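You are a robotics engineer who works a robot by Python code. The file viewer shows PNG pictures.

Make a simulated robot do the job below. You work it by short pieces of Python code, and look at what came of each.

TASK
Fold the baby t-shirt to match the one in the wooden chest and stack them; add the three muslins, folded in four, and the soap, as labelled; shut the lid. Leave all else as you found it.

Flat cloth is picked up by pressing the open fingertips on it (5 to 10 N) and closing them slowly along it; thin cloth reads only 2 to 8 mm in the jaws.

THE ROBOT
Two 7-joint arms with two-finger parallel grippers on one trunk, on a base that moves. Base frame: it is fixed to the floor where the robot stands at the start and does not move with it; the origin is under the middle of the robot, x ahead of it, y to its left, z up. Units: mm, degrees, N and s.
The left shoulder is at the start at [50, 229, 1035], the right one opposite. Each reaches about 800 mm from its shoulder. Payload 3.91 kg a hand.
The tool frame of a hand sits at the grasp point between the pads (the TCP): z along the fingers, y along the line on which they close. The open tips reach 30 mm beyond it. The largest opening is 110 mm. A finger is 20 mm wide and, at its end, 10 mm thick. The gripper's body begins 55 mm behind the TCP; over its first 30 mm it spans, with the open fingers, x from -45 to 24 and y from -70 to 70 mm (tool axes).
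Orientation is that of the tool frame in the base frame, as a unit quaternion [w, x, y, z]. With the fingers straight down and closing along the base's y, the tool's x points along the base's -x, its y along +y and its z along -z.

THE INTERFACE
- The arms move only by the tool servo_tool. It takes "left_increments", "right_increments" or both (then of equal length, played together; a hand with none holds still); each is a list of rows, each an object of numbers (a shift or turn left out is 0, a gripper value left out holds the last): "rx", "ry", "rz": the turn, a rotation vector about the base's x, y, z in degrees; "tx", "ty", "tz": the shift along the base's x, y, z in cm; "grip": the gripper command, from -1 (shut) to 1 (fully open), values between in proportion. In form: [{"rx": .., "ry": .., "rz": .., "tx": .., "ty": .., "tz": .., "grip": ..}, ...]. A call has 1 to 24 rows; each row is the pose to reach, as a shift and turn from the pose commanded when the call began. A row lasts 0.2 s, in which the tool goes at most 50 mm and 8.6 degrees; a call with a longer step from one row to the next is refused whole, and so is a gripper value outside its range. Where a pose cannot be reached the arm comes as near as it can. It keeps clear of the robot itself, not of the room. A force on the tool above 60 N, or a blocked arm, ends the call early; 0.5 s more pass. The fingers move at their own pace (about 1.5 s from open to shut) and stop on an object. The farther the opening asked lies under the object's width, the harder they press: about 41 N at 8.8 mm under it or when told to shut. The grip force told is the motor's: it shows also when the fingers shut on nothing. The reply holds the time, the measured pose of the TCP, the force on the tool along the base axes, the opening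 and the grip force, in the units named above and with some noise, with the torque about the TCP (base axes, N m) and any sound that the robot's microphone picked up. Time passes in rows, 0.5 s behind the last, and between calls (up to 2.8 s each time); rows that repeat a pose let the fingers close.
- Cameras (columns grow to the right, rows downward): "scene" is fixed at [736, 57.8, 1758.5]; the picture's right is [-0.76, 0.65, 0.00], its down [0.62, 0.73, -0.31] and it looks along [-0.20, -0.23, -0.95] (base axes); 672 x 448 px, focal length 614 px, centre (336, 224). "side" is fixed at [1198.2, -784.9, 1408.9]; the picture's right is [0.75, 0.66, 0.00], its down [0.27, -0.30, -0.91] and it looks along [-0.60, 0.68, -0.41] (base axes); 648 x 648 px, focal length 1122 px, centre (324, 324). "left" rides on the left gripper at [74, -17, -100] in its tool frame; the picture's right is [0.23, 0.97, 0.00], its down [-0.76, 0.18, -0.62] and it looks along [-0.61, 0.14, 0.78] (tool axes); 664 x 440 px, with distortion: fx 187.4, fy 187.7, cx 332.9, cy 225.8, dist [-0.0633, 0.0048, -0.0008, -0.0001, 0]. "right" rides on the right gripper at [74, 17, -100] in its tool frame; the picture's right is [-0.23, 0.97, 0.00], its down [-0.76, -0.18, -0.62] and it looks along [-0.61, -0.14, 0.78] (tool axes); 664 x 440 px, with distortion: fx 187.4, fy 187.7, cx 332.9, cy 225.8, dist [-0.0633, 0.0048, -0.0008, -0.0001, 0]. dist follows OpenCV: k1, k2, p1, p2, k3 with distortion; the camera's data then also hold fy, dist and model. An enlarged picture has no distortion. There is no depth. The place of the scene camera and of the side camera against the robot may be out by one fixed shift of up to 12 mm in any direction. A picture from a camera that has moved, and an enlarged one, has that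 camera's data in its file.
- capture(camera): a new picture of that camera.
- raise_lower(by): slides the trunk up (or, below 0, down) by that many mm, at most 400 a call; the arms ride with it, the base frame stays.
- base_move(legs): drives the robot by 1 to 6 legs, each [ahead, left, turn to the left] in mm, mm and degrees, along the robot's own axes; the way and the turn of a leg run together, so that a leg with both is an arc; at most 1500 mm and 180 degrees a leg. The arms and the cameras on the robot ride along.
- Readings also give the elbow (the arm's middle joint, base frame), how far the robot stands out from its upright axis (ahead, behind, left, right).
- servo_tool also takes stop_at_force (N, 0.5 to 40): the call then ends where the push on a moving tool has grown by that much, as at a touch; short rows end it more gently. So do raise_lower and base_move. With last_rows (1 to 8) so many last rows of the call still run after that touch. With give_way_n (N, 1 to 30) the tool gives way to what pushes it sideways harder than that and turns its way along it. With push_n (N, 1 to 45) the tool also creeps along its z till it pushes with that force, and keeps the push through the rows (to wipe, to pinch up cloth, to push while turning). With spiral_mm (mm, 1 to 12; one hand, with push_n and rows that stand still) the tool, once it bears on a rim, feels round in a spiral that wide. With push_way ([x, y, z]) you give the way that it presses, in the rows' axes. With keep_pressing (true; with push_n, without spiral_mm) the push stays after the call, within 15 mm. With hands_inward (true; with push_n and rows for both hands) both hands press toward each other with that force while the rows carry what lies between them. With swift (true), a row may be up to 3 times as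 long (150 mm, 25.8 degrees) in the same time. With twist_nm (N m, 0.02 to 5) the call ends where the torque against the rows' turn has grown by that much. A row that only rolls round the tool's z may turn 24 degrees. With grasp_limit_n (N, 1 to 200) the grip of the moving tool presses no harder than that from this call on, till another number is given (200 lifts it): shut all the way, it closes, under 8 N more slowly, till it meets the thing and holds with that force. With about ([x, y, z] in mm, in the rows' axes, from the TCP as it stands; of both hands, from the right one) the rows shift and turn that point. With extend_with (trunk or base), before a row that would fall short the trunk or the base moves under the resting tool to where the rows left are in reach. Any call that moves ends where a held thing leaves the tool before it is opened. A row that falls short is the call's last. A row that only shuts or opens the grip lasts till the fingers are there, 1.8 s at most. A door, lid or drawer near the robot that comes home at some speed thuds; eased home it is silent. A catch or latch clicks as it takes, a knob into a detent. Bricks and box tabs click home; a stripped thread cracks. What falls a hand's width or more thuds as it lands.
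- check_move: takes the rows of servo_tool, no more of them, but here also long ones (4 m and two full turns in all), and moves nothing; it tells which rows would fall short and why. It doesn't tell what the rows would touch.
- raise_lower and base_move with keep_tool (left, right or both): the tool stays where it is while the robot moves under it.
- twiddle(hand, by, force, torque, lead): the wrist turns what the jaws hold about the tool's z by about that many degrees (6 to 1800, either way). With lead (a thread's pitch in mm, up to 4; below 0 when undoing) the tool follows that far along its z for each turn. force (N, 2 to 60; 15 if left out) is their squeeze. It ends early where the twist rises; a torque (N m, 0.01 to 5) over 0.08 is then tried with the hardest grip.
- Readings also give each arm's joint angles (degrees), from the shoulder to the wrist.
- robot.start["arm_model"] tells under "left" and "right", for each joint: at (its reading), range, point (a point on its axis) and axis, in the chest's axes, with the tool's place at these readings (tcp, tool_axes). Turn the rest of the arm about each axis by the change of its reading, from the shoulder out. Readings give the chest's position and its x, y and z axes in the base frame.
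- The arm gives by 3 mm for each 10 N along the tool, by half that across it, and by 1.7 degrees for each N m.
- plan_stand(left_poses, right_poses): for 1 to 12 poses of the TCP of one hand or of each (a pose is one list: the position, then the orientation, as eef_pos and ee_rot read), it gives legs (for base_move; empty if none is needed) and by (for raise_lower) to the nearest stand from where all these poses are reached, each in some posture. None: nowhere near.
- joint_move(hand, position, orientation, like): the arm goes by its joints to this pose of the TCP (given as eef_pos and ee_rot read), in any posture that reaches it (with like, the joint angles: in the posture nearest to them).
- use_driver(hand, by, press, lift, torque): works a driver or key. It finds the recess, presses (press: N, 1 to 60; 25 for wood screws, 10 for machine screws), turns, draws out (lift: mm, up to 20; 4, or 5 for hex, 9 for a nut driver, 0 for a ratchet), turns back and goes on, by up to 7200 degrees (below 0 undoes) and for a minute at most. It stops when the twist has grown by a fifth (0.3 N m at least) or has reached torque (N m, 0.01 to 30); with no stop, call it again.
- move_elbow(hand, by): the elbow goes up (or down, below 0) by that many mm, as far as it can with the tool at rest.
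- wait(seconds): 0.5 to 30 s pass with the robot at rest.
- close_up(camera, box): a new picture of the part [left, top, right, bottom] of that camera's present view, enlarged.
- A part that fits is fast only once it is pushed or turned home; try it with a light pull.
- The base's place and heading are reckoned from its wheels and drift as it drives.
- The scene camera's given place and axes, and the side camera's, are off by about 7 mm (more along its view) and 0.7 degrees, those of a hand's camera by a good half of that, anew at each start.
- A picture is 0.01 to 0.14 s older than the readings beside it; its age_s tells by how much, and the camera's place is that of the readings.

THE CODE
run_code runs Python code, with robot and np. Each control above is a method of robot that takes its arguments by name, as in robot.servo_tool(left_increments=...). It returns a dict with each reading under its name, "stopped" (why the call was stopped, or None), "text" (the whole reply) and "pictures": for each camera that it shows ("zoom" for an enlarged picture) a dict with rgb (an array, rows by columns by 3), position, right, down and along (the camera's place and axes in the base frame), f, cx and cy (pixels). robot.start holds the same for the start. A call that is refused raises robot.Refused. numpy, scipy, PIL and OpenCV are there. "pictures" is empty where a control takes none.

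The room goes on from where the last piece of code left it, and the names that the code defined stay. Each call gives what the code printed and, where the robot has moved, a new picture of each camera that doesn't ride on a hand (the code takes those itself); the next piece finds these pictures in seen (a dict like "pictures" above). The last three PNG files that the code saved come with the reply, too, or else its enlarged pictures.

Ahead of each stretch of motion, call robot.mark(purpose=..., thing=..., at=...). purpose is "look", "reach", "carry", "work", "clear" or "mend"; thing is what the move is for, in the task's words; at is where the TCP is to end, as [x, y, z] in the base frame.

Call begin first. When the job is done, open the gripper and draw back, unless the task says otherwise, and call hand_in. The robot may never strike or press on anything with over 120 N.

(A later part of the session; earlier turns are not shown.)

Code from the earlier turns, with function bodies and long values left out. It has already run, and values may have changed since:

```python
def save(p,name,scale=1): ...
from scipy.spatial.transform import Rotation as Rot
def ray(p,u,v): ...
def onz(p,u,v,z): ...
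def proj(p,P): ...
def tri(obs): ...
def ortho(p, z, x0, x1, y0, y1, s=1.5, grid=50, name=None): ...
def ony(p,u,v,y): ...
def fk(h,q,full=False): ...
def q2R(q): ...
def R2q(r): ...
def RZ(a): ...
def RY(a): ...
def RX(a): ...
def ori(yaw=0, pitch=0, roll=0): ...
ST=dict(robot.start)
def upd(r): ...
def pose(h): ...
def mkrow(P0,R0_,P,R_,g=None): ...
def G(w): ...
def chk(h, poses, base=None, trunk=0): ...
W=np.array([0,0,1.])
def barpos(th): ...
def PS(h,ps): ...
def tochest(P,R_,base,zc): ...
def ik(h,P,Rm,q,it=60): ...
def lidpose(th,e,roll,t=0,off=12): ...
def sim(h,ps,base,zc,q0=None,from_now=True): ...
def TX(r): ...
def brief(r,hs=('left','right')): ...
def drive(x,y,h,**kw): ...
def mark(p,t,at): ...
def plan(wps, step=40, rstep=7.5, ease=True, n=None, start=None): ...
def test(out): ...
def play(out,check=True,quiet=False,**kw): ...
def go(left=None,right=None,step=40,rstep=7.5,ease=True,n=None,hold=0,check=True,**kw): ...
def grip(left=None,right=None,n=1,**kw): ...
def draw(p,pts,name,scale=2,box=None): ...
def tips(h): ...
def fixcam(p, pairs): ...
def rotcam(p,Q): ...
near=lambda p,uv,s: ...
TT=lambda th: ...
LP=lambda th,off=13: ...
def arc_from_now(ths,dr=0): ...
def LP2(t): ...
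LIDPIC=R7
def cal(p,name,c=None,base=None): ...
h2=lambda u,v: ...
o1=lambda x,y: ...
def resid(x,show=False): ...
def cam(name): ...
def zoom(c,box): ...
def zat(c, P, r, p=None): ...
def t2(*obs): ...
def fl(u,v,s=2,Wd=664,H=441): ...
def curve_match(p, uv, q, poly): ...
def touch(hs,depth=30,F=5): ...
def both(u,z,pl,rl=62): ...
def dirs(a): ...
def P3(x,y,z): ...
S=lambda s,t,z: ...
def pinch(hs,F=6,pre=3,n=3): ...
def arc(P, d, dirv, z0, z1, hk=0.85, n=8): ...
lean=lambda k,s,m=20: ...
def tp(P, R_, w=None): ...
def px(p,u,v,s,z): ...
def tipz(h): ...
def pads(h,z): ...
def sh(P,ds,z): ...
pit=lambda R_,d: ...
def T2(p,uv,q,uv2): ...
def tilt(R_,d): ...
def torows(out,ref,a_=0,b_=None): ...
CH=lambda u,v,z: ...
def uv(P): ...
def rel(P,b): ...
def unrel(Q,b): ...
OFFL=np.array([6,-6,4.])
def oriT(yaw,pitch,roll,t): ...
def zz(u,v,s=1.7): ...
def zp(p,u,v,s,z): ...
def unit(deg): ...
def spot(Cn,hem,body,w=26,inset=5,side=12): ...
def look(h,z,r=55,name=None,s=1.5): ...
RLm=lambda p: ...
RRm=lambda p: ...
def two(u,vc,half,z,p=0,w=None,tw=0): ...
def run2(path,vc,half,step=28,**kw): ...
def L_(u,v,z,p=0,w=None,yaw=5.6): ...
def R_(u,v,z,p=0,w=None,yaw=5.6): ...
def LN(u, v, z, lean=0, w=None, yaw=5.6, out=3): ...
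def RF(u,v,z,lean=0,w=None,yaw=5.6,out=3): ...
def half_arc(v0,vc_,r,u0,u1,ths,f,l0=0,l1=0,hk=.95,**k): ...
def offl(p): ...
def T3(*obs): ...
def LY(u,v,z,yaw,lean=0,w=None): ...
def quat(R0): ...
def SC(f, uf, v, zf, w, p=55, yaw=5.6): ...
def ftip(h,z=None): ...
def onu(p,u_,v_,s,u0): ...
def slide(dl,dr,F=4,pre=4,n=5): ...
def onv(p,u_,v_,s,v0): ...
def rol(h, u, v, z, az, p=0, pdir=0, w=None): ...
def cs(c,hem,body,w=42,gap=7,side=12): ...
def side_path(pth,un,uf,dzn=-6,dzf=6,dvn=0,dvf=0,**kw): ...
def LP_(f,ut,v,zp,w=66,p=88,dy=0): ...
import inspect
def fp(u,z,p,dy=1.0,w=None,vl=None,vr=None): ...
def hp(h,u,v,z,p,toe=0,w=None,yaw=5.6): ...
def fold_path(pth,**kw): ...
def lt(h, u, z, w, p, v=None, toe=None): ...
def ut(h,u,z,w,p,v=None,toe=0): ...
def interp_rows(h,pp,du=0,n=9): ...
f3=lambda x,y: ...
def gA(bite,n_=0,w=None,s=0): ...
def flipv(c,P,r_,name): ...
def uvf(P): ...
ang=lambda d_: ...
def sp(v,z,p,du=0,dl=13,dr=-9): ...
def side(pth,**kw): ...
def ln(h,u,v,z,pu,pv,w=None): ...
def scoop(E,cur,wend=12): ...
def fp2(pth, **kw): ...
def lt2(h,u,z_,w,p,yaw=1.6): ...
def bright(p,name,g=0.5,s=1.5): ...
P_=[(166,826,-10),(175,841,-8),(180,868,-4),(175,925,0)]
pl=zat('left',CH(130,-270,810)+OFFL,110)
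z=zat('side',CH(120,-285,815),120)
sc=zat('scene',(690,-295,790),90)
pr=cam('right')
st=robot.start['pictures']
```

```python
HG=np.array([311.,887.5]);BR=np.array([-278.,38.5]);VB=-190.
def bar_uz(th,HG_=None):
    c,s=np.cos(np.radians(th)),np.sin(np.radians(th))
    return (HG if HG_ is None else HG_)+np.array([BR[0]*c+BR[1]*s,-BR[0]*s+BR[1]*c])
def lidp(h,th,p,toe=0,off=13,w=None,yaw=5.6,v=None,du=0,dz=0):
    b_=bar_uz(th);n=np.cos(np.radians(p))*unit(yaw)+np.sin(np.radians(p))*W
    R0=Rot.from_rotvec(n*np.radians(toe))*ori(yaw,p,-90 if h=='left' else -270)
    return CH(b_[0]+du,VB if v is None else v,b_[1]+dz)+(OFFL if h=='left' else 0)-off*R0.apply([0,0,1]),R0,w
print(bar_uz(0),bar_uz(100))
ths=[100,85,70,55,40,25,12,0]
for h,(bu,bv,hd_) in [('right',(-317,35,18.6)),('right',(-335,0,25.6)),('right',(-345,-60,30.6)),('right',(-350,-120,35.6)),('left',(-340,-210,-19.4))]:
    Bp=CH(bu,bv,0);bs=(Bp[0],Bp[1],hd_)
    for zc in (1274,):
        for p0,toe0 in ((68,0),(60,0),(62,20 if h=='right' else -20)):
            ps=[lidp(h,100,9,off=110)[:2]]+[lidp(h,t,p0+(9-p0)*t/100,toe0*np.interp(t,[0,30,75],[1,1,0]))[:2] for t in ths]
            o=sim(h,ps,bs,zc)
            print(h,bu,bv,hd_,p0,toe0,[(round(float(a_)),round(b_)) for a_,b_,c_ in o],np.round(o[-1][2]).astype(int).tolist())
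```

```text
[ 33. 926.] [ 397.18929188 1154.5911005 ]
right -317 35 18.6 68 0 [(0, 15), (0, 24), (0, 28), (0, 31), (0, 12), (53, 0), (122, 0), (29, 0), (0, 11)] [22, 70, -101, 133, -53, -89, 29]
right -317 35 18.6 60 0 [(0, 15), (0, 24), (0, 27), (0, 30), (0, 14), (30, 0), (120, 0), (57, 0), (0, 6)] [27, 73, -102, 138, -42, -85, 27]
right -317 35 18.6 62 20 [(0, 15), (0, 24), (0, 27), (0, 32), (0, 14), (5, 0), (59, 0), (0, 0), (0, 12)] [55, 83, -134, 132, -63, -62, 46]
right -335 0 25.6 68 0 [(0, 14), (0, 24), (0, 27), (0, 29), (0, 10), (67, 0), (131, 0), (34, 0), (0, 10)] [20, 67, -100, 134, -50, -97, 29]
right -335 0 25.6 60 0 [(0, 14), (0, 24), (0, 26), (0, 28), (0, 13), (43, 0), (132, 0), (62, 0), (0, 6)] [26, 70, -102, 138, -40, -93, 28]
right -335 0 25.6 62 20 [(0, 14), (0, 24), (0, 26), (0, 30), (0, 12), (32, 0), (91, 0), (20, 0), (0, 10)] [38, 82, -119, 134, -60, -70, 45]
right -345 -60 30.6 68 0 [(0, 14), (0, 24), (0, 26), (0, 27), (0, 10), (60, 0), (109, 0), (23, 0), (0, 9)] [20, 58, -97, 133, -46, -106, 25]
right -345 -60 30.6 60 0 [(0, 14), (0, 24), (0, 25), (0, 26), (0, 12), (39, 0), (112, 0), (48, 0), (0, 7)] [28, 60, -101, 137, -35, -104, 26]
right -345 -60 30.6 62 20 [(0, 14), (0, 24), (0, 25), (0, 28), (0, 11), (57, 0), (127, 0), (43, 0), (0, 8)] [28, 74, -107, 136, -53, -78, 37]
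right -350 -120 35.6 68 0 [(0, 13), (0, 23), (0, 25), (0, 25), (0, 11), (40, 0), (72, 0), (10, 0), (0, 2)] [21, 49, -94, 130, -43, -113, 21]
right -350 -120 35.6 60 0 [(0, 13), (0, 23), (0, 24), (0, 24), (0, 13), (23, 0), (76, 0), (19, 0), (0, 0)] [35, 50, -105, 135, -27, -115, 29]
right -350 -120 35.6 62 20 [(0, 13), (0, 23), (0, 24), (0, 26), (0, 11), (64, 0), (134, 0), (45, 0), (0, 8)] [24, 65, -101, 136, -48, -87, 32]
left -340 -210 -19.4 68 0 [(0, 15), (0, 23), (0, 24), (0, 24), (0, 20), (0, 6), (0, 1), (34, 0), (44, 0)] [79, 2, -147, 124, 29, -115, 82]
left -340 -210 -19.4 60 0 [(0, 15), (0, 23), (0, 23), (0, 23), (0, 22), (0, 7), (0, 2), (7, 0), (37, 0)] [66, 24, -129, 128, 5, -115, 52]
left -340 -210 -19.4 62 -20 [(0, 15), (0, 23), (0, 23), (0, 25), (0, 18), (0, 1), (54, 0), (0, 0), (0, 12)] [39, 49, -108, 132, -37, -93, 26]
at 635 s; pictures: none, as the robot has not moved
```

```python
ths=[100,85,70,55,47,40,32,25,18,12,6,0]
for h,(bu,bv,hd_) in [('right',(-317,35,18.6)),('right',(-345,20,22.6)),('right',(-350,-60,30.6)),('left',(-345,-205,-17.4))]:
    Bp=CH(bu,bv,0);bs=(Bp[0],Bp[1],hd_)
    for prof in ([46,28,16,9,9],[52,32,20,10,9],[40,22,12,6,9]):
      for toe0 in (0,15):
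        t0=toe0*(1 if h=='right' else -1)
        ps=[lidp(h,100,9,off=110)[:2]]+[lidp(h,t,np.interp(t,[0,25,40,55,100],prof),t0*np.interp(t,[0,40,75],[1,1,0]))[:2] for t in ths]
        o=sim(h,ps,bs,1274)
        print(h,bu,bv,hd_,prof,toe0,' '.join('%d/%d'%(a_,b_) for a_,b_,c_ in o),np.round(o[7][2]).astype(int).tolist())
```

```text
right -317 35 18.6 [46, 28, 16, 9, 9] 0 0/14 0/24 0/20 0/19 0/21 0/20 0/11 0/1 43/0 78/0 75/0 41/0 0/1 [86, 85, -91, 142, 65, -80, -17]
right -317 35 18.6 [46, 28, 16, 9, 9] 15 0/14 0/24 0/20 0/21 0/27 0/21 0/13 0/4 16/0 46/0 41/0 8/0 0/4 [81, 96, -88, 140, 74, -60, -33]
right -317 35 18.6 [52, 32, 20, 10, 9] 0 0/14 0/24 0/21 0/20 0/22 0/18 0/9 5/0 64/0 93/0 78/0 33/0 0/2 [82, 86, -89, 144, 59, -79, -15]
right -317 35 18.6 [52, 32, 20, 10, 9] 15 0/14 0/24 0/21 0/21 0/28 0/19 0/11 0/1 35/0 60/0 44/0 0/0 0/5 [80, 98, -89, 142, 69, -57, -31]
right -317 35 18.6 [40, 22, 12, 6, 9] 0 0/14 0/24 0/20 0/18 0/20 0/23 0/14 0/5 10/0 51/0 61/0 42/0 0/0 [88, 83, -91, 139, 71, -82, -20]
right -317 35 18.6 [40, 22, 12, 6, 9] 15 0/14 0/24 0/20 0/19 0/25 0/24 0/16 0/7 0/1 22/0 29/0 8/0 0/3 [82, 94, -87, 137, 81, -64, -35]
right -345 20 22.6 [46, 28, 16, 9, 9] 0 0/15 0/24 0/19 0/18 0/20 0/23 0/14 0/4 18/0 52/0 53/0 25/0 0/2 [85, 86, -89, 139, 65, -80, -17]
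right -345 20 22.6 [46, 28, 16, 9, 9] 15 0/15 0/24 0/19 0/20 0/27 0/24 0/16 0/6 0/0 25/0 24/0 0/0 0/5 [79, 97, -86, 137, 74, -60, -31]
right -345 20 22.6 [52, 32, 20, 10, 9] 0 0/15 0/24 0/20 0/19 0/21 0/21 0/11 0/2 38/0 68/0 58/0 18/0 0/3 [84, 87, -90, 142, 59, -79, -14]
right -345 20 22.6 [52, 32, 20, 10, 9] 15 0/15 0/24 0/20 0/20 0/27 0/22 0/13 0/4 13/0 39/0 28/0 0/0 0/6 [79, 98, -87, 140, 68, -57, -29]
right -345 20 22.6 [40, 22, 12, 6, 9] 0 0/15 0/24 0/19 0/17 0/19 0/23 0/17 0/7 0/1 26/0 38/0 23/0 0/1 [86, 84, -89, 136, 71, -82, -20]
right -345 20 22.6 [40, 22, 12, 6, 9] 15 0/15 0/24 0/19 0/18 0/25 0/27 0/19 0/9 0/3 1/0 10/0 0/0 0/4 [80, 94, -85, 134, 81, -64, -34]
right -350 -60 30.6 [46, 28, 16, 9, 9] 0 0/13 0/23 0/19 0/18 0/20 0/19 0/11 0/1 43/0 71/0 65/0 33/0 0/1 [88, 80, -93, 143, 64, -87, -1]
right -350 -60 30.6 [46, 28, 16, 9, 9] 15 0/13 0/23 0/19 0/20 0/27 0/18 0/10 0/0 55/0 87/0 78/0 39/0 0/1 [82, 93, -89, 143, 66, -66, -13]
right -350 -60 30.6 [52, 32, 20, 10, 9] 0 0/13 0/23 0/20 0/19 0/20 0/17 0/8 8/0 61/0 83/0 66/0 24/0 0/3 [85, 80, -92, 144, 58, -87, 1]
right -350 -60 30.6 [52, 32, 20, 10, 9] 15 0/13 0/23 0/20 0/20 0/28 0/16 0/7 16/0 76/0 100/0 79/0 29/0 0/3 [78, 94, -87, 144, 60, -64, -10]
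right -350 -60 30.6 [40, 22, 12, 6, 9] 0 0/13 0/23 0/19 0/17 0/19 0/22 0/14 0/4 13/0 49/0 55/0 35/0 0/0 [90, 79, -93, 139, 70, -87, -4]
right -350 -60 30.6 [40, 22, 12, 6, 9] 15 0/13 0/23 0/19 0/19 0/26 0/21 0/13 0/3 21/0 61/0 67/0 42/0 0/0 [83, 92, -88, 140, 74, -67, -16]
left -345 -205 -17.4 [46, 28, 16, 9, 9] 0 14/15 3/10 0/17 0/16 0/18 0/21 0/23 0/14 0/9 0/6 0/7 0/9 0/8 [93, 48, -96, 129, 67, -91, 15]
left -345 -205 -17.4 [46, 28, 16, 9, 9] 15 14/15 3/10 0/17 0/17 0/24 0/26 0/17 0/8 0/3 0/1 0/1 0/3 0/8 [83, 60, -87, 135, 61, -79, 8]
left -345 -205 -17.4 [52, 32, 20, 10, 9] 0 14/15 3/10 0/17 0/16 0/18 0/21 0/20 0/12 0/7 0/6 0/6 0/6 0/3 [93, 47, -98, 132, 63, -93, 18]
left -345 -205 -17.4 [52, 32, 20, 10, 9] 15 14/15 3/10 0/17 0/17 0/24 0/25 0/15 0/6 0/1 0/0 0/1 0/4 0/9 [82, 59, -88, 137, 55, -80, 10]
left -345 -205 -17.4 [40, 22, 12, 6, 9] 0 14/15 3/10 0/16 0/15 0/17 0/20 0/23 0/17 0/11 0/8 0/8 0/9 0/12 [93, 48, -95, 127, 73, -90, 12]
left -345 -205 -17.4 [40, 22, 12, 6, 9] 15 14/15 3/10 0/16 0/16 0/23 0/29 0/20 0/11 0/6 0/2 0/2 0/3 0/7 [83, 60, -85, 132, 68, -78, 5]
at 635 s; pictures: none, as the robot has not moved
```

```python
ps=cam('scene');save(ps,'a.png',2)
p2=cam('side');save(p2,'b.png',1.5)
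p3=cam('right');save(p3,'c.png',2)
for h in ['left','right']: print(h,uv(pose(h)[0]),ST[h+'_joint angles'])
print(ST['robot x, y, heading'],ST['chest position'])
```

```text
left (180, -238, 959) [80.1, 0.4, -79.1, 58.9, 78.3, -90.6, -33.3]
right (175, -343, 955) [78.6, 32.1, -79.6, 82.9, 82.3, -89.8, -39.9]
[291.7, -74.1, 6.1] [292.0, -73.7, 1182.7]
at 635 s; pictures: a.png, b.png, c.png
```

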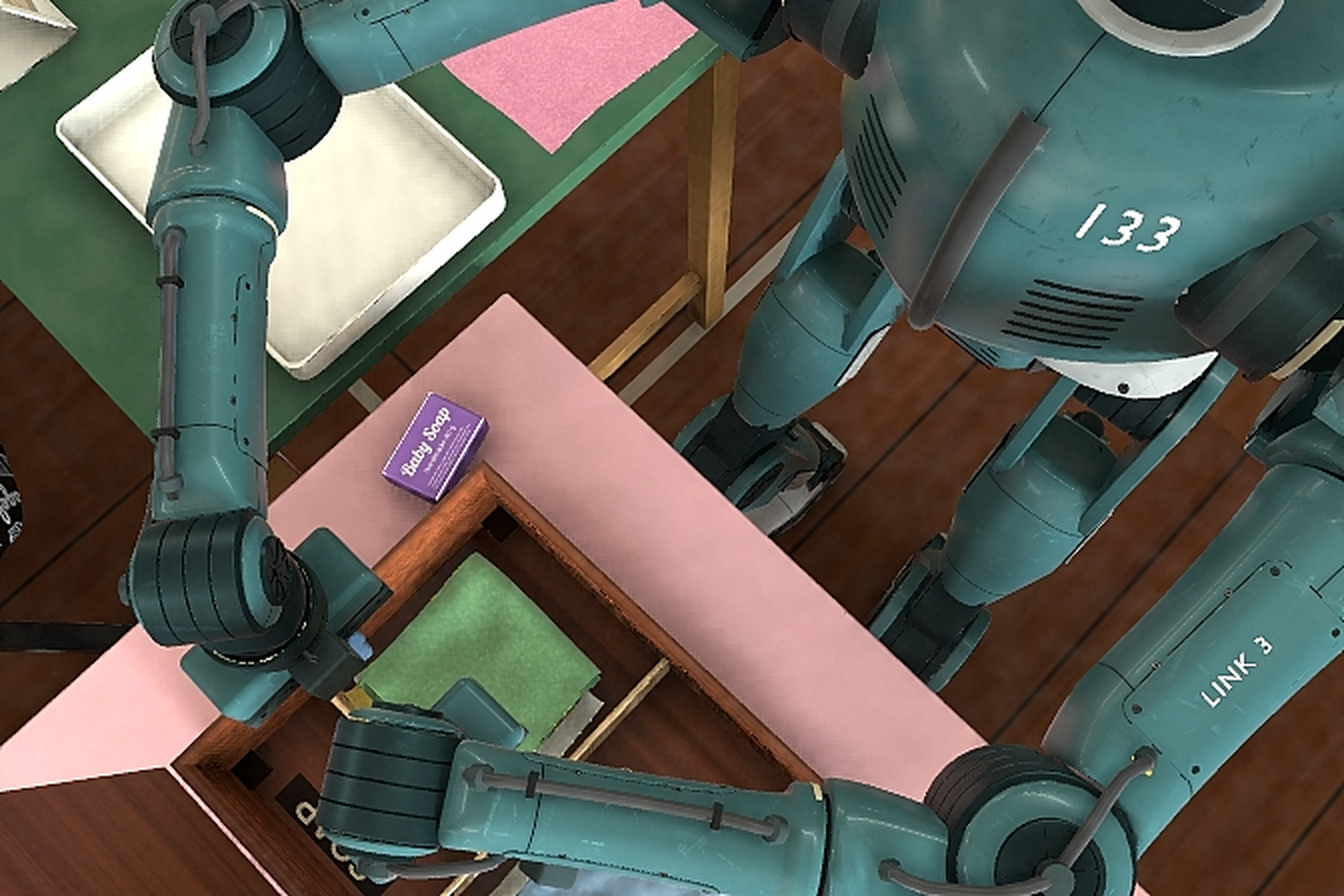

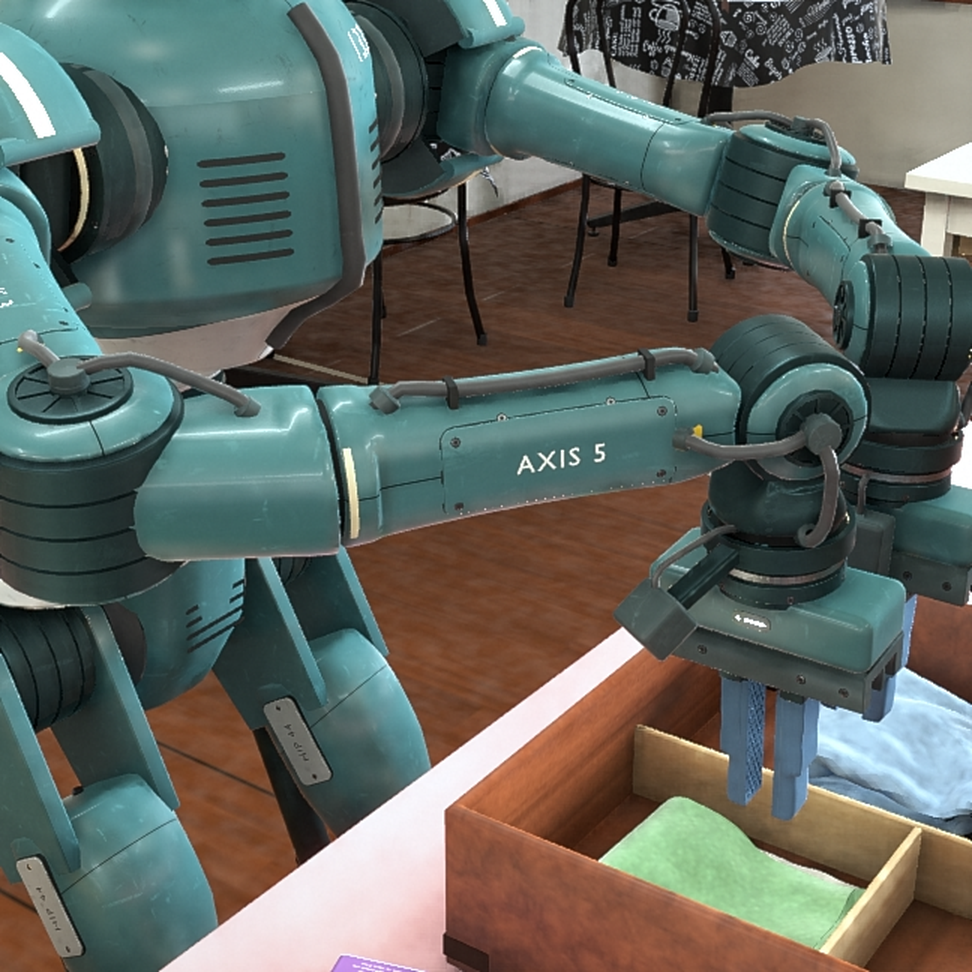

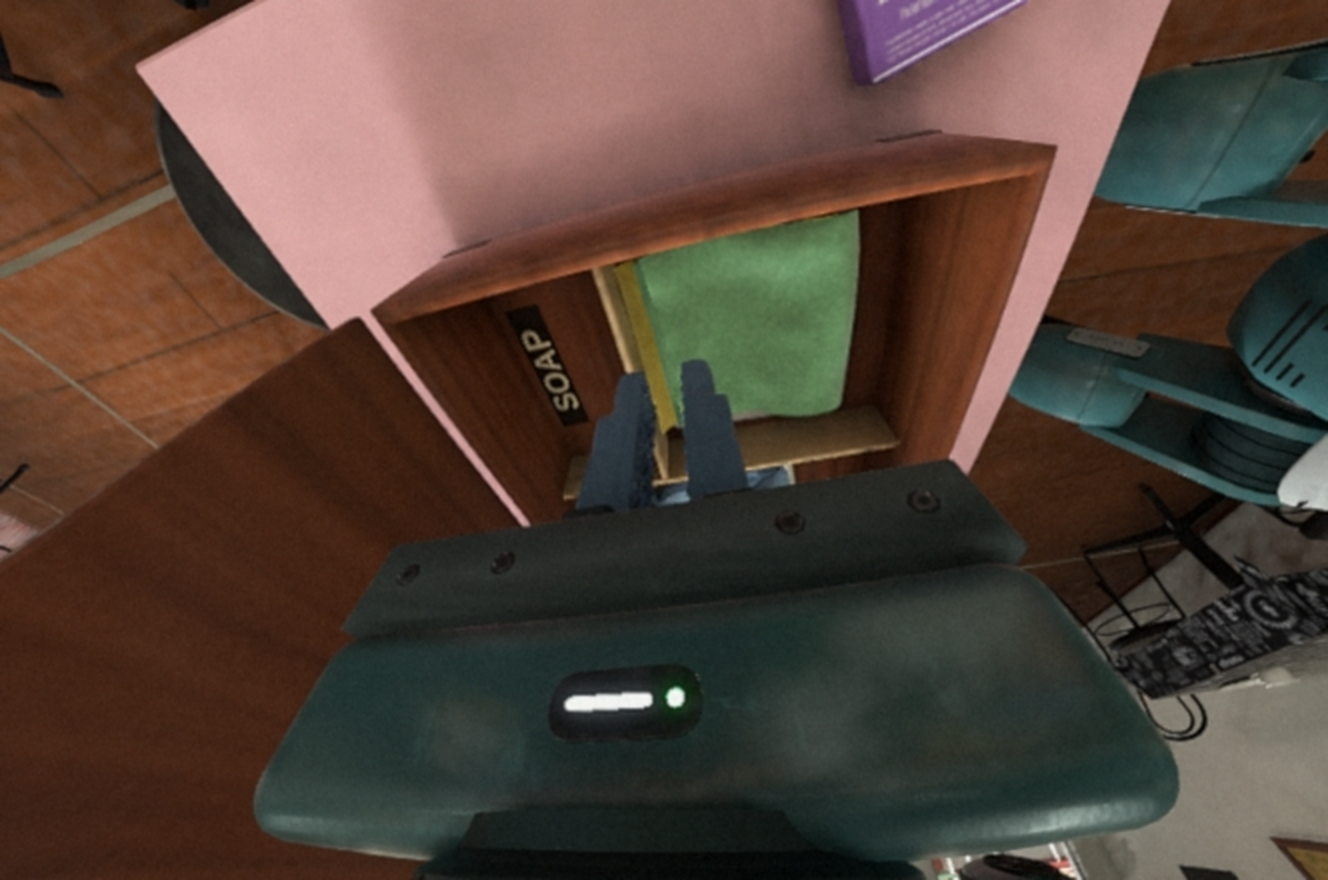

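```python
base=ST['robot x, y, heading'];zc=ST['chest position'][2]
S0=rol('right',28,-458,880,287.6,12,107.6,100);S1=rol('right',25,-454,787,287.6,12,107.6)
S2=rol('right',25,-456,925,287.6,12,107.6);S3=rol('right',140,-370,935,234,12,54);S4=rol('right',240,-288,915,180,12,0);S5=rol('right',251,-288,794,180,12,0)
for o in sim('right',[s[:2] for s in (S0,S1,S2,S3,S4,S5)],base,zc): print(round(o[0],1),round(o[1]),np.round(o[2]).astype(int))
z=zoom('scene',[170,180,270,270]);save(z,'a.png',1.5);print(z['rgb'].shape)
def lidarc(h,prof,toe=0,yaw=5.6,ths=range(100,-1,-10),off=13):
    return [lidp(h,t,np.interp(t,[0,25,40,55,100],prof),toe,off,None,yaw)[:2] for t in ths]
for (bu,bv,bh) in [(-354,-202,6.1),(-345,-205,-17.4),(-340,-210,-19.4),(-340,-205,-22),(-335,-205,-20)]:
    b=CH(bu,bv,0);
    for prof in ([46,28,16,9,9],):
        pre=[lidp('left',100,9,0,13,dz=95)[:2]]
        r=sim('left',pre+lidarc('left',prof),(b[0],b[1],bh),1274)
        print((bu,bv,bh),prof,[ (round(o[0]),round(o[1])) for o in r])
```

```text
0.0 29 [ 68  68 -81 115  89 -77 -62]
0.0 37 [ 59  63 -86 107  80 -66 -64]
0.0 27 [ 72  69 -78 117  93 -83 -60]
0.0 34 [ 77  47 -79 101  82 -81   0]
0.0 32 [ 79  19 -82  71  69 -83  52]
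0.0 37 [ 69  14 -85  57  64 -70  47]
(448, 672, 3)
(-354, -202, 6.1) [46, 28, 16, 9, 9] [(130, 14), (113, 14), (69, 13), (23, 11), (0, 20), (0, 20), (0, 22), (0, 26), (0, 29), (0, 28), (0, 26), (0, 23)]
(-345, -205, -17.4) [46, 28, 16, 9, 9] [(27, 16), (4, 10), (0, 19), (0, 17), (0, 17), (0, 18), (0, 21), (0, 23), (0, 13), (0, 7), (0, 8), (0, 9)]
(-340, -210, -19.4) [46, 28, 16, 9, 9] [(10, 3), (1098, 0), (1084, 0), (583, 0), (1314, 0), (1018, 0), (919, 0), (1234, 0), (1205, 0), (1292, 0), (1238, 0), (1244, 0)]
(-340, -205, -22) [46, 28, 16, 9, 9] [(2, 8), (0, 21), (0, 18), (0, 16), (0, 17), (0, 18), (0, 21), (0, 18), (0, 8), (0, 3), (0, 4), (0, 5)]
(-335, -205, -20) [46, 28, 16, 9, 9] [(5, 2), (1239, 0), (1080, 0), (885, 0), (1265, 0), (1214, 0), (1154, 0), (1243, 0), (1261, 0), (1289, 0), (1322, 0), (1357, 0)]
at 635 s; pictures: a.png
```

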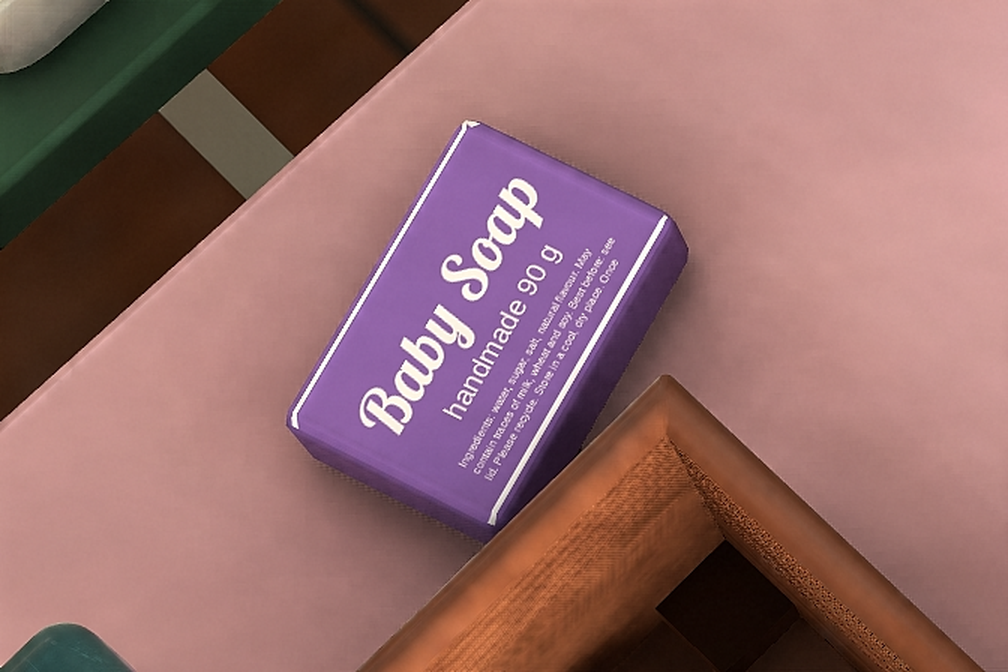

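```python
mark('reach','soap',S0[0])
r=go(left=[hp('left',172,-190,965,0,-2),hp('left',165,-110,1030,3,0),hp('left',160,-70,1080,5,0,20)],
     right=[rol('right',140,-385,935,274,2,100,100),rol('right',60,-448,922,284,9,107.6,100),rol('right',27,-458,868,287.6,12,107.6,100)],step=35)
pr=cam('right');
c=CH(25,-454,807);a=unit(5.6+17.6);b=unit(5.6+107.6)
pts=[c+i*39*a+j*25.5*b for i in(-1,1) for j in (-1,1)]
zr=zat('right',c,75);draw(zr,pts,'a.png',1.5);save(pr,'b.png',2)
```

```text
t=637.4 stopped=None base=[291.7, -74.1, 6.1] chestz=1181
  left pos=[795.7, 98.5, 1113.7] w=20.2 gf=0.1 F=[-0.1, 0.5, 0.4] q=[97, 27, -78, 84, 90, -103, -34]
  right pos=[700.2, -299.0, 896.6] w=100.4 gf=0.0 F=[0.3, -0.5, -0.5] q=[65, 67, -80, 114, 87, -77, -62]
  left joints allow a turn about the tool's z of: [130.0, -200.0] | right joints allow a turn about the tool's z of: [230.0, -110.0] | stops so far: 1
at 637 s; pictures: scene, side, a.png, b.png
```

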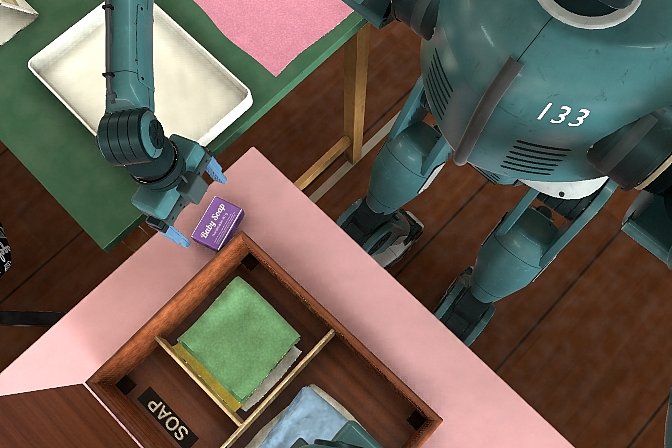

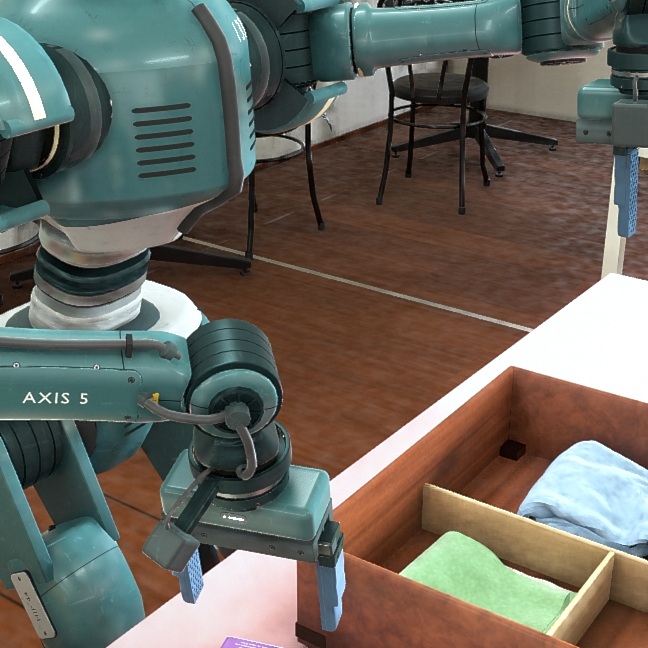

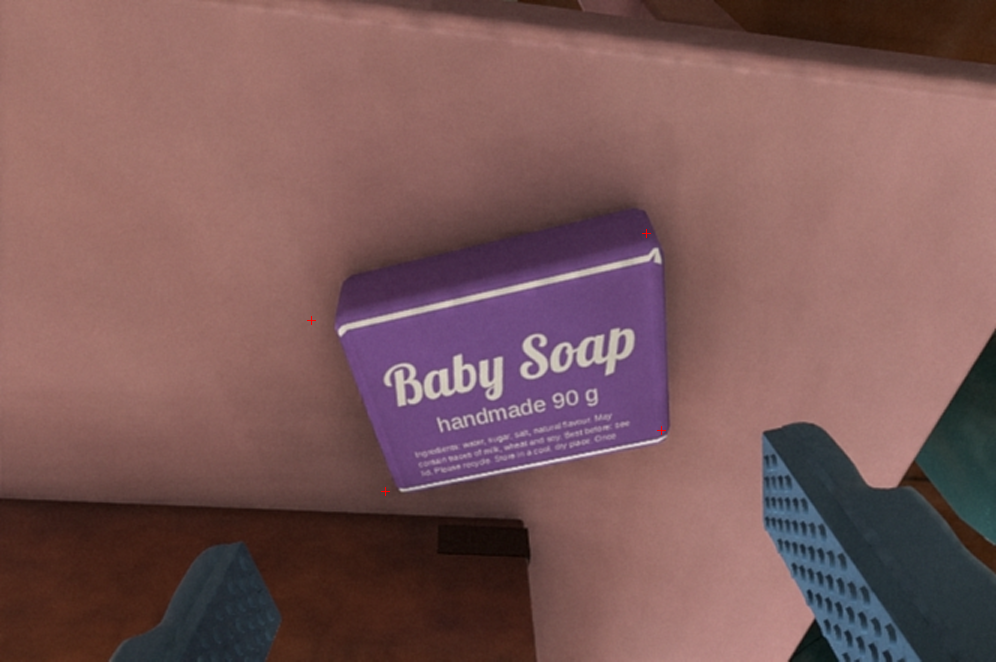

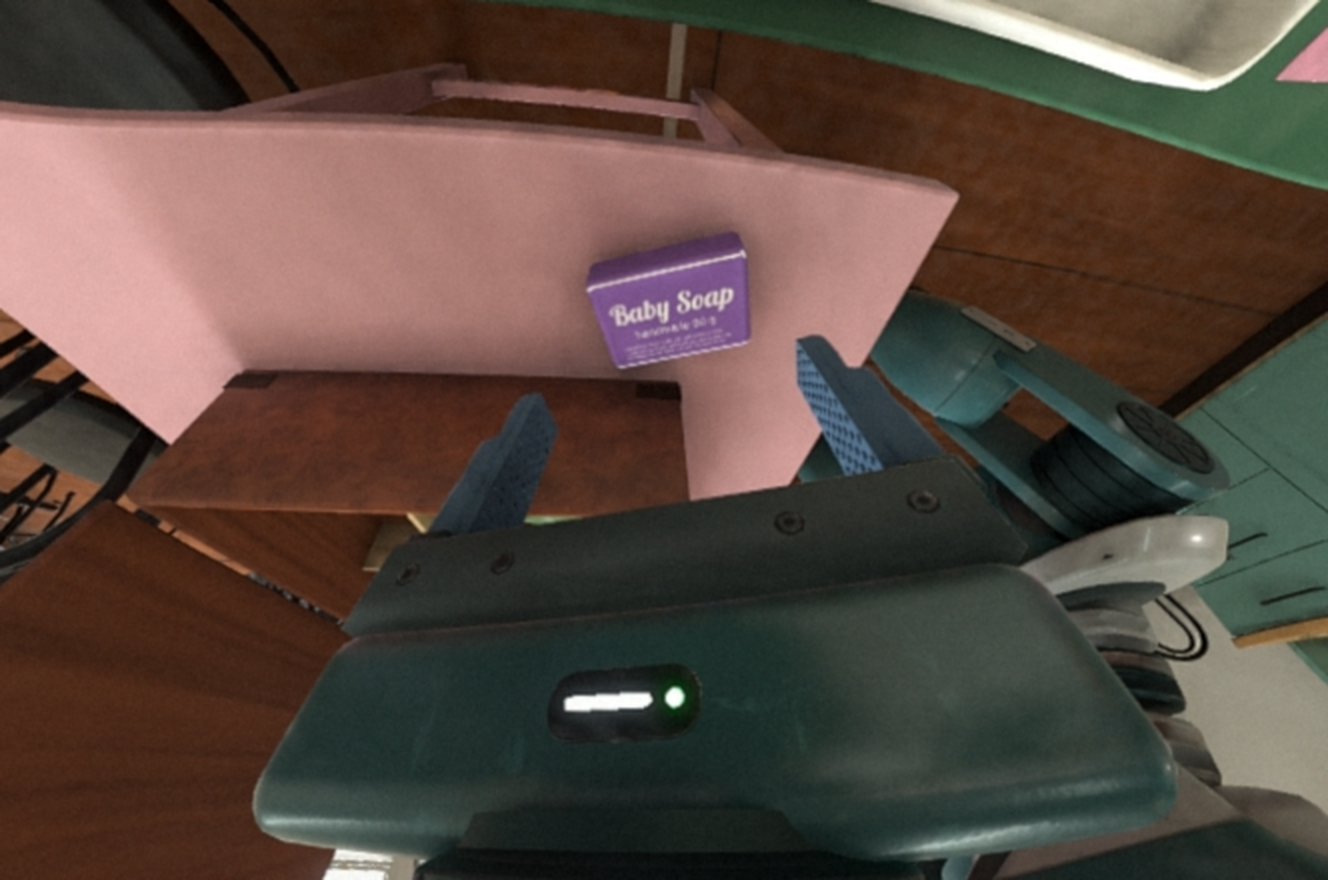

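```python
cs=[px(zr,x,y,1.5,807) for x,y in [(336,330),(662,252),(669,439),(400,492)]]
q=np.array([uvf(c) for c in cs]);print(q.round(1),q.mean(0))
for i in range(4):
    d=q[(i+1)%4]-q[i];print(np.hypot(d[0],d[1]).round(1),np.degrees(np.arctan2(d[1],d[0])).round(1))
print([uv(px(zr,x,y,1.5,779.5)) for x,y in [(345,277),(642,209),(0,499),(524,519)]])
print([uv(px(pr,x,y,2,881)) for x,y in [(130,503),(400,512)]])
```

```text
[[  64.2 -464.5]
 [  -8.9 -486.4]
 [ -22.8 -439. ]
 [  50.2 -417.9]] [  20.68294164 -451.92848649]
76.4 -163.3
49.4 106.3
76.0 16.1
48.7 -73.3
[(64, -465, 780), (-9, -485, 780), (180, -388, 780), (10, -387, 780)]
[(310, -382, 881), (160, -381, 881)]
at 637 s; pictures: none, as the robot has not moved
```

```python
g=rol('right',20.3,-450.5,787,286.4,12,106.4,100)
mark('reach','soap',g[0])
r=go(right=[rol('right',21.5,-453,825,286.4,12,106.4,100),g],step=22)
if not r['stopped'] and np.linalg.norm(ST['right_wrist_force'])<4:
    r=grip(right=60,grasp_limit_n=18)
save(cam('right'),'b.png',2)
```

```text
t=638.8 stopped=None base=[291.7, -74.1, 6.1] chestz=1181
  right pos=[692.5, -293.4, 816.6] w=100.4 gf=0.2 F=[0.2, -0.6, -0.4] q=[57, 63, -84, 109, 79, -67, -62]
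  right joints allow a turn about the tool's z of: [230.0, -110.0] | stops so far: 1
t=640.5 stopped=None base=[291.7, -74.1, 6.1] chestz=1181
  right pos=[692.4, -293.5, 816.7] w=79.6 gf=16.2 F=[0.4, -0.7, -0.3] q=[57, 64, -84, 109, 79, -67, -62]
  right joints allow a turn about the tool's z of: [230.0, -110.0] | stops so far: 1
at 641 s; pictures: scene, side, b.png
```

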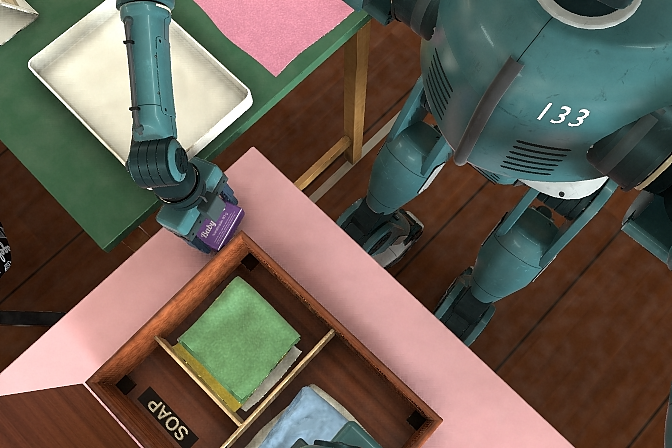

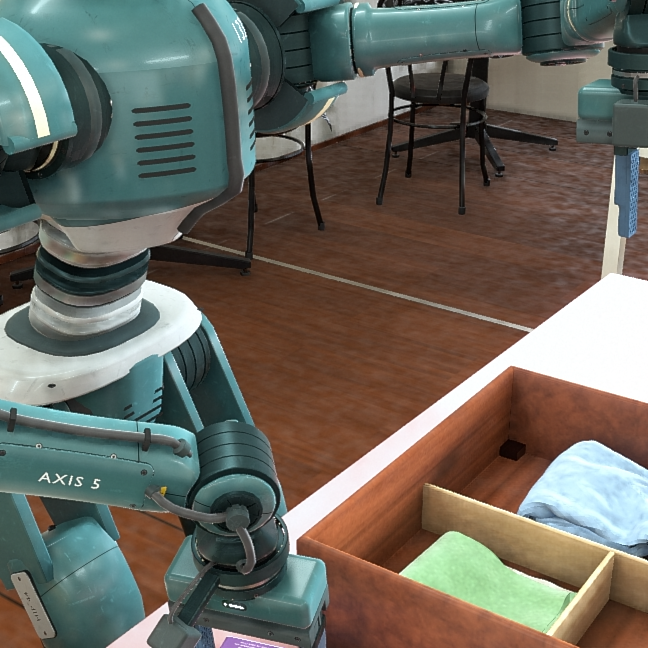

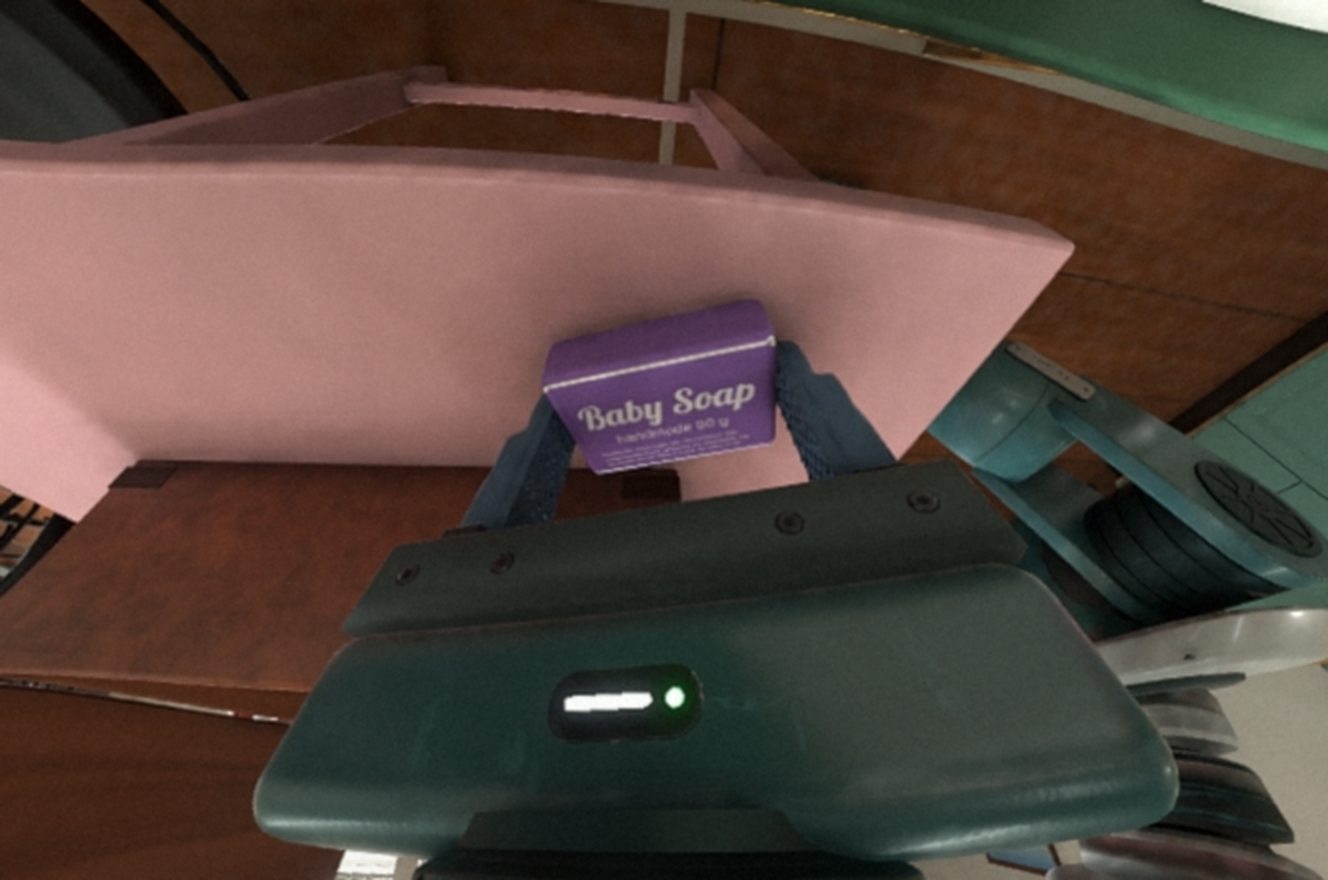

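```python
mark('carry','soap',rol('right',252,-283,794,180,12,0)[0])
r=go(right=[rol('right',21,-455,850,286.4,12,106.4),rol('right',28,-450,915,281,12,101),rol('right',120,-370,935,238,12,58),rol('right',215,-296,915,190,12,10),rol('right',243,-284,868,180,12,0)],step=35,rstep=7.5)
pr=cam('right');save(pr,'b.png',2)
zr=zat('right',CH(250,-285,810),130);save(zr,'a.png',1.5)
```

```text
t=644.9 stopped=None base=[291.7, -74.1, 6.1] chestz=1183
  right pos=[889.6, -101.0, 897.1] w=79.6 gf=15.6 F=[0.0, -1.1, -1.0] q=[73, 18, -80, 68, 65, -80, 50]
  right joints allow a turn about the tool's z of: [160.0, -220.0] | stops so far: 1
at 645 s; pictures: scene, side, b.png, a.png
```

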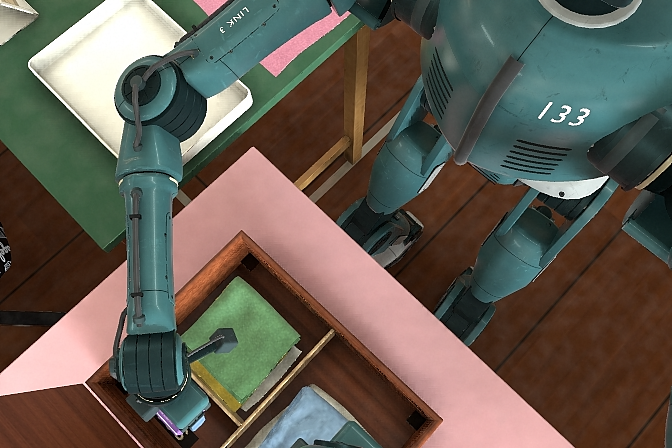

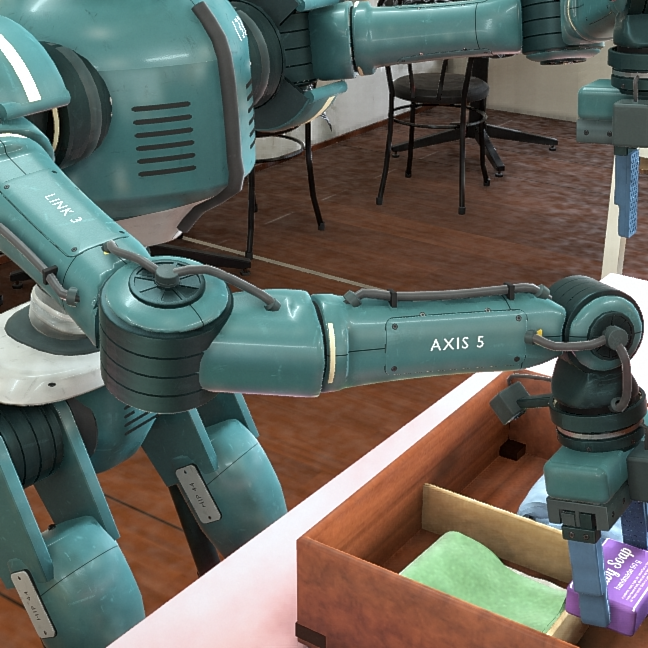

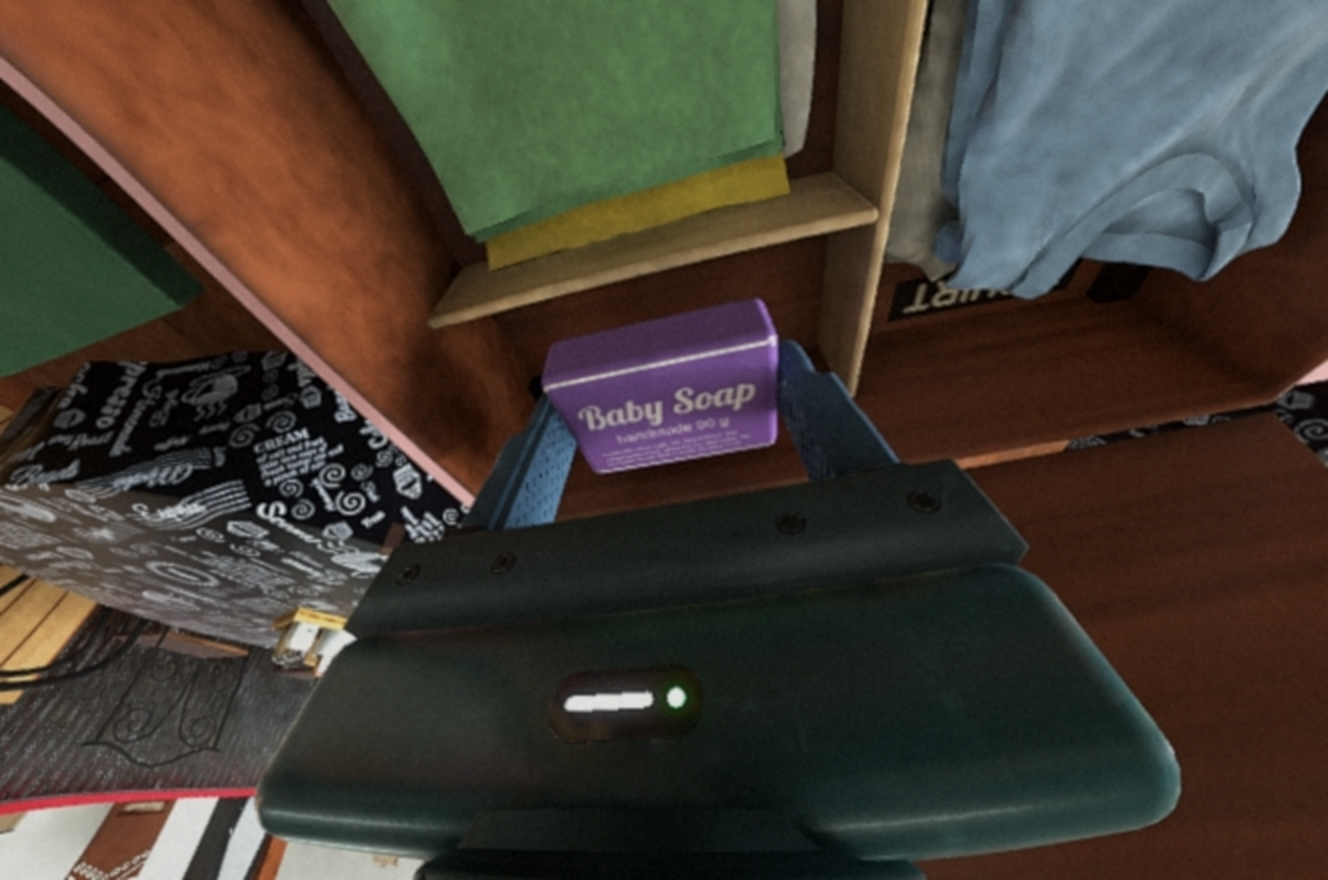

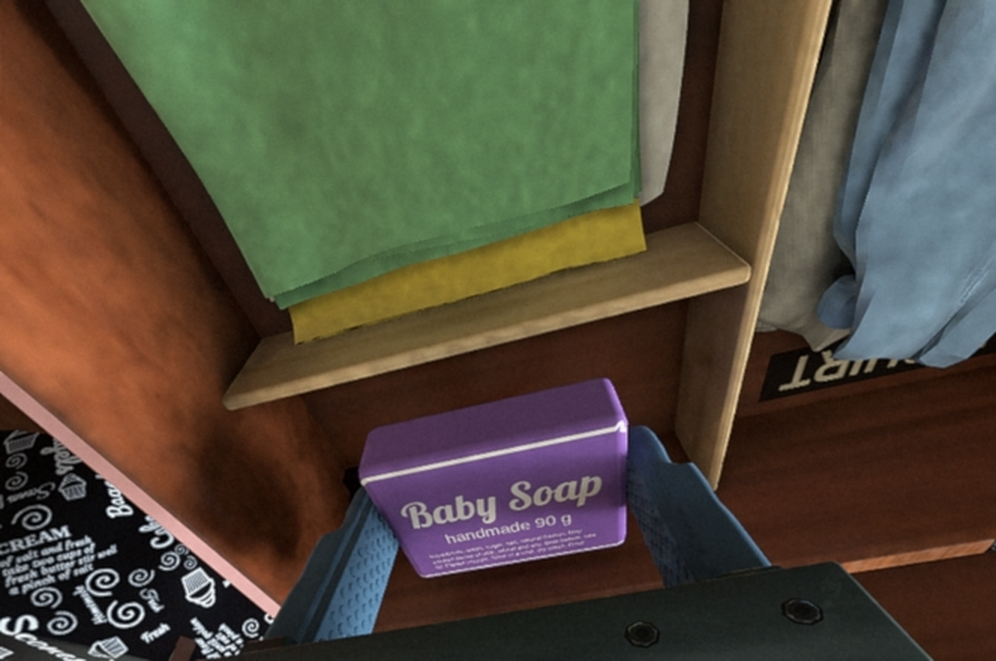

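```python
print('divider far edge',[uv(px(zr,x,y,1.5,833)) for x,y in [(230,409),(748,281)]])
print('divider foot near',[uv(px(zr,x,y,1.5,787)) for x,y in [(262,338),(698,223)]])
print('long divider end',[uv(px(zr,x,y,1.5,833)) for x,y in [(718,487)]], uv(px(zr,676,432,1.5,787)))
print('back floor edge',[uv(px(pr,x,y,2,787)) for x,y in [(870,352),(1140,304)]])
print('back rim',[uv(px(pr,x,y,2,881)) for x,y in [(900,455),(1270,398),(960,462)]])
```

```text
divider far edge [(211, -381, 833), (212, -195, 833)]
divider foot near [(205, -379, 787), (207, -196, 787)]
long divider end [(305, -189, 833)] (304, -195, 787)
back floor edge [(317, -161, 787), (319, 20, 787)]
back rim [(299, -187, 881), (311, 3, 881), (315, -154, 881)]
at 645 s; pictures: none, as the robot has not moved
```

```python
r=go(right=[rol('right',251,-287,845,180,12,0),rol('right',254,-287,806,180,12,0)],step=22)
print(uv(tipz('right')-30*W))
if not r['stopped'] and abs(ST['right_wrist_force'][2])<3:
    r=go(right=[rol('right',254,-287,790,180,12,0)],step=2.5,ease=False,stop_at_force=2.5)
print(uvf(tipz('right')-30*W),tipz('right')[2]-30)
save(cam('right'),'b.png',2)
```

```text
t=646.1 stopped=None base=[291.7, -74.1, 6.1] chestz=1183
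  right pos=[900.8, -101.6, 835.7] w=79.6 gf=16.0 F=[0.0, -1.1, -0.9] q=[68, 13, -82, 57, 62, -73, 46]
  right joints allow a turn about the tool's z of: [130.0, -220.0] | stops so far: 1
(254, -286, 806)
t=647.9 stopped=stopped in row 7 (right hand): the force on the tool changed by as much as was asked; the commanded pose now lies on the row's line, as far along as the tool got base=[291.7, -74.1, 6.1] chestz=1183
  right pos=[900.8, -102.0, 825.8] w=79.6 gf=15.5 F=[0.0, -1.2, 0.2] q=[68, 13, -82, 56, 61, -72, 46]
  right joints allow a turn about the tool's z of: [160.0, -220.0] | stops so far: 1 | stopped in row 7 (right hand): the force on the tool changed by as much as was asked; the commanded pose now lies on the row's line, as far along as the tool got
[ 254.23795835 -286.51919599] 796.4516380522515
at 648 s; pictures: scene, side, b.png
```

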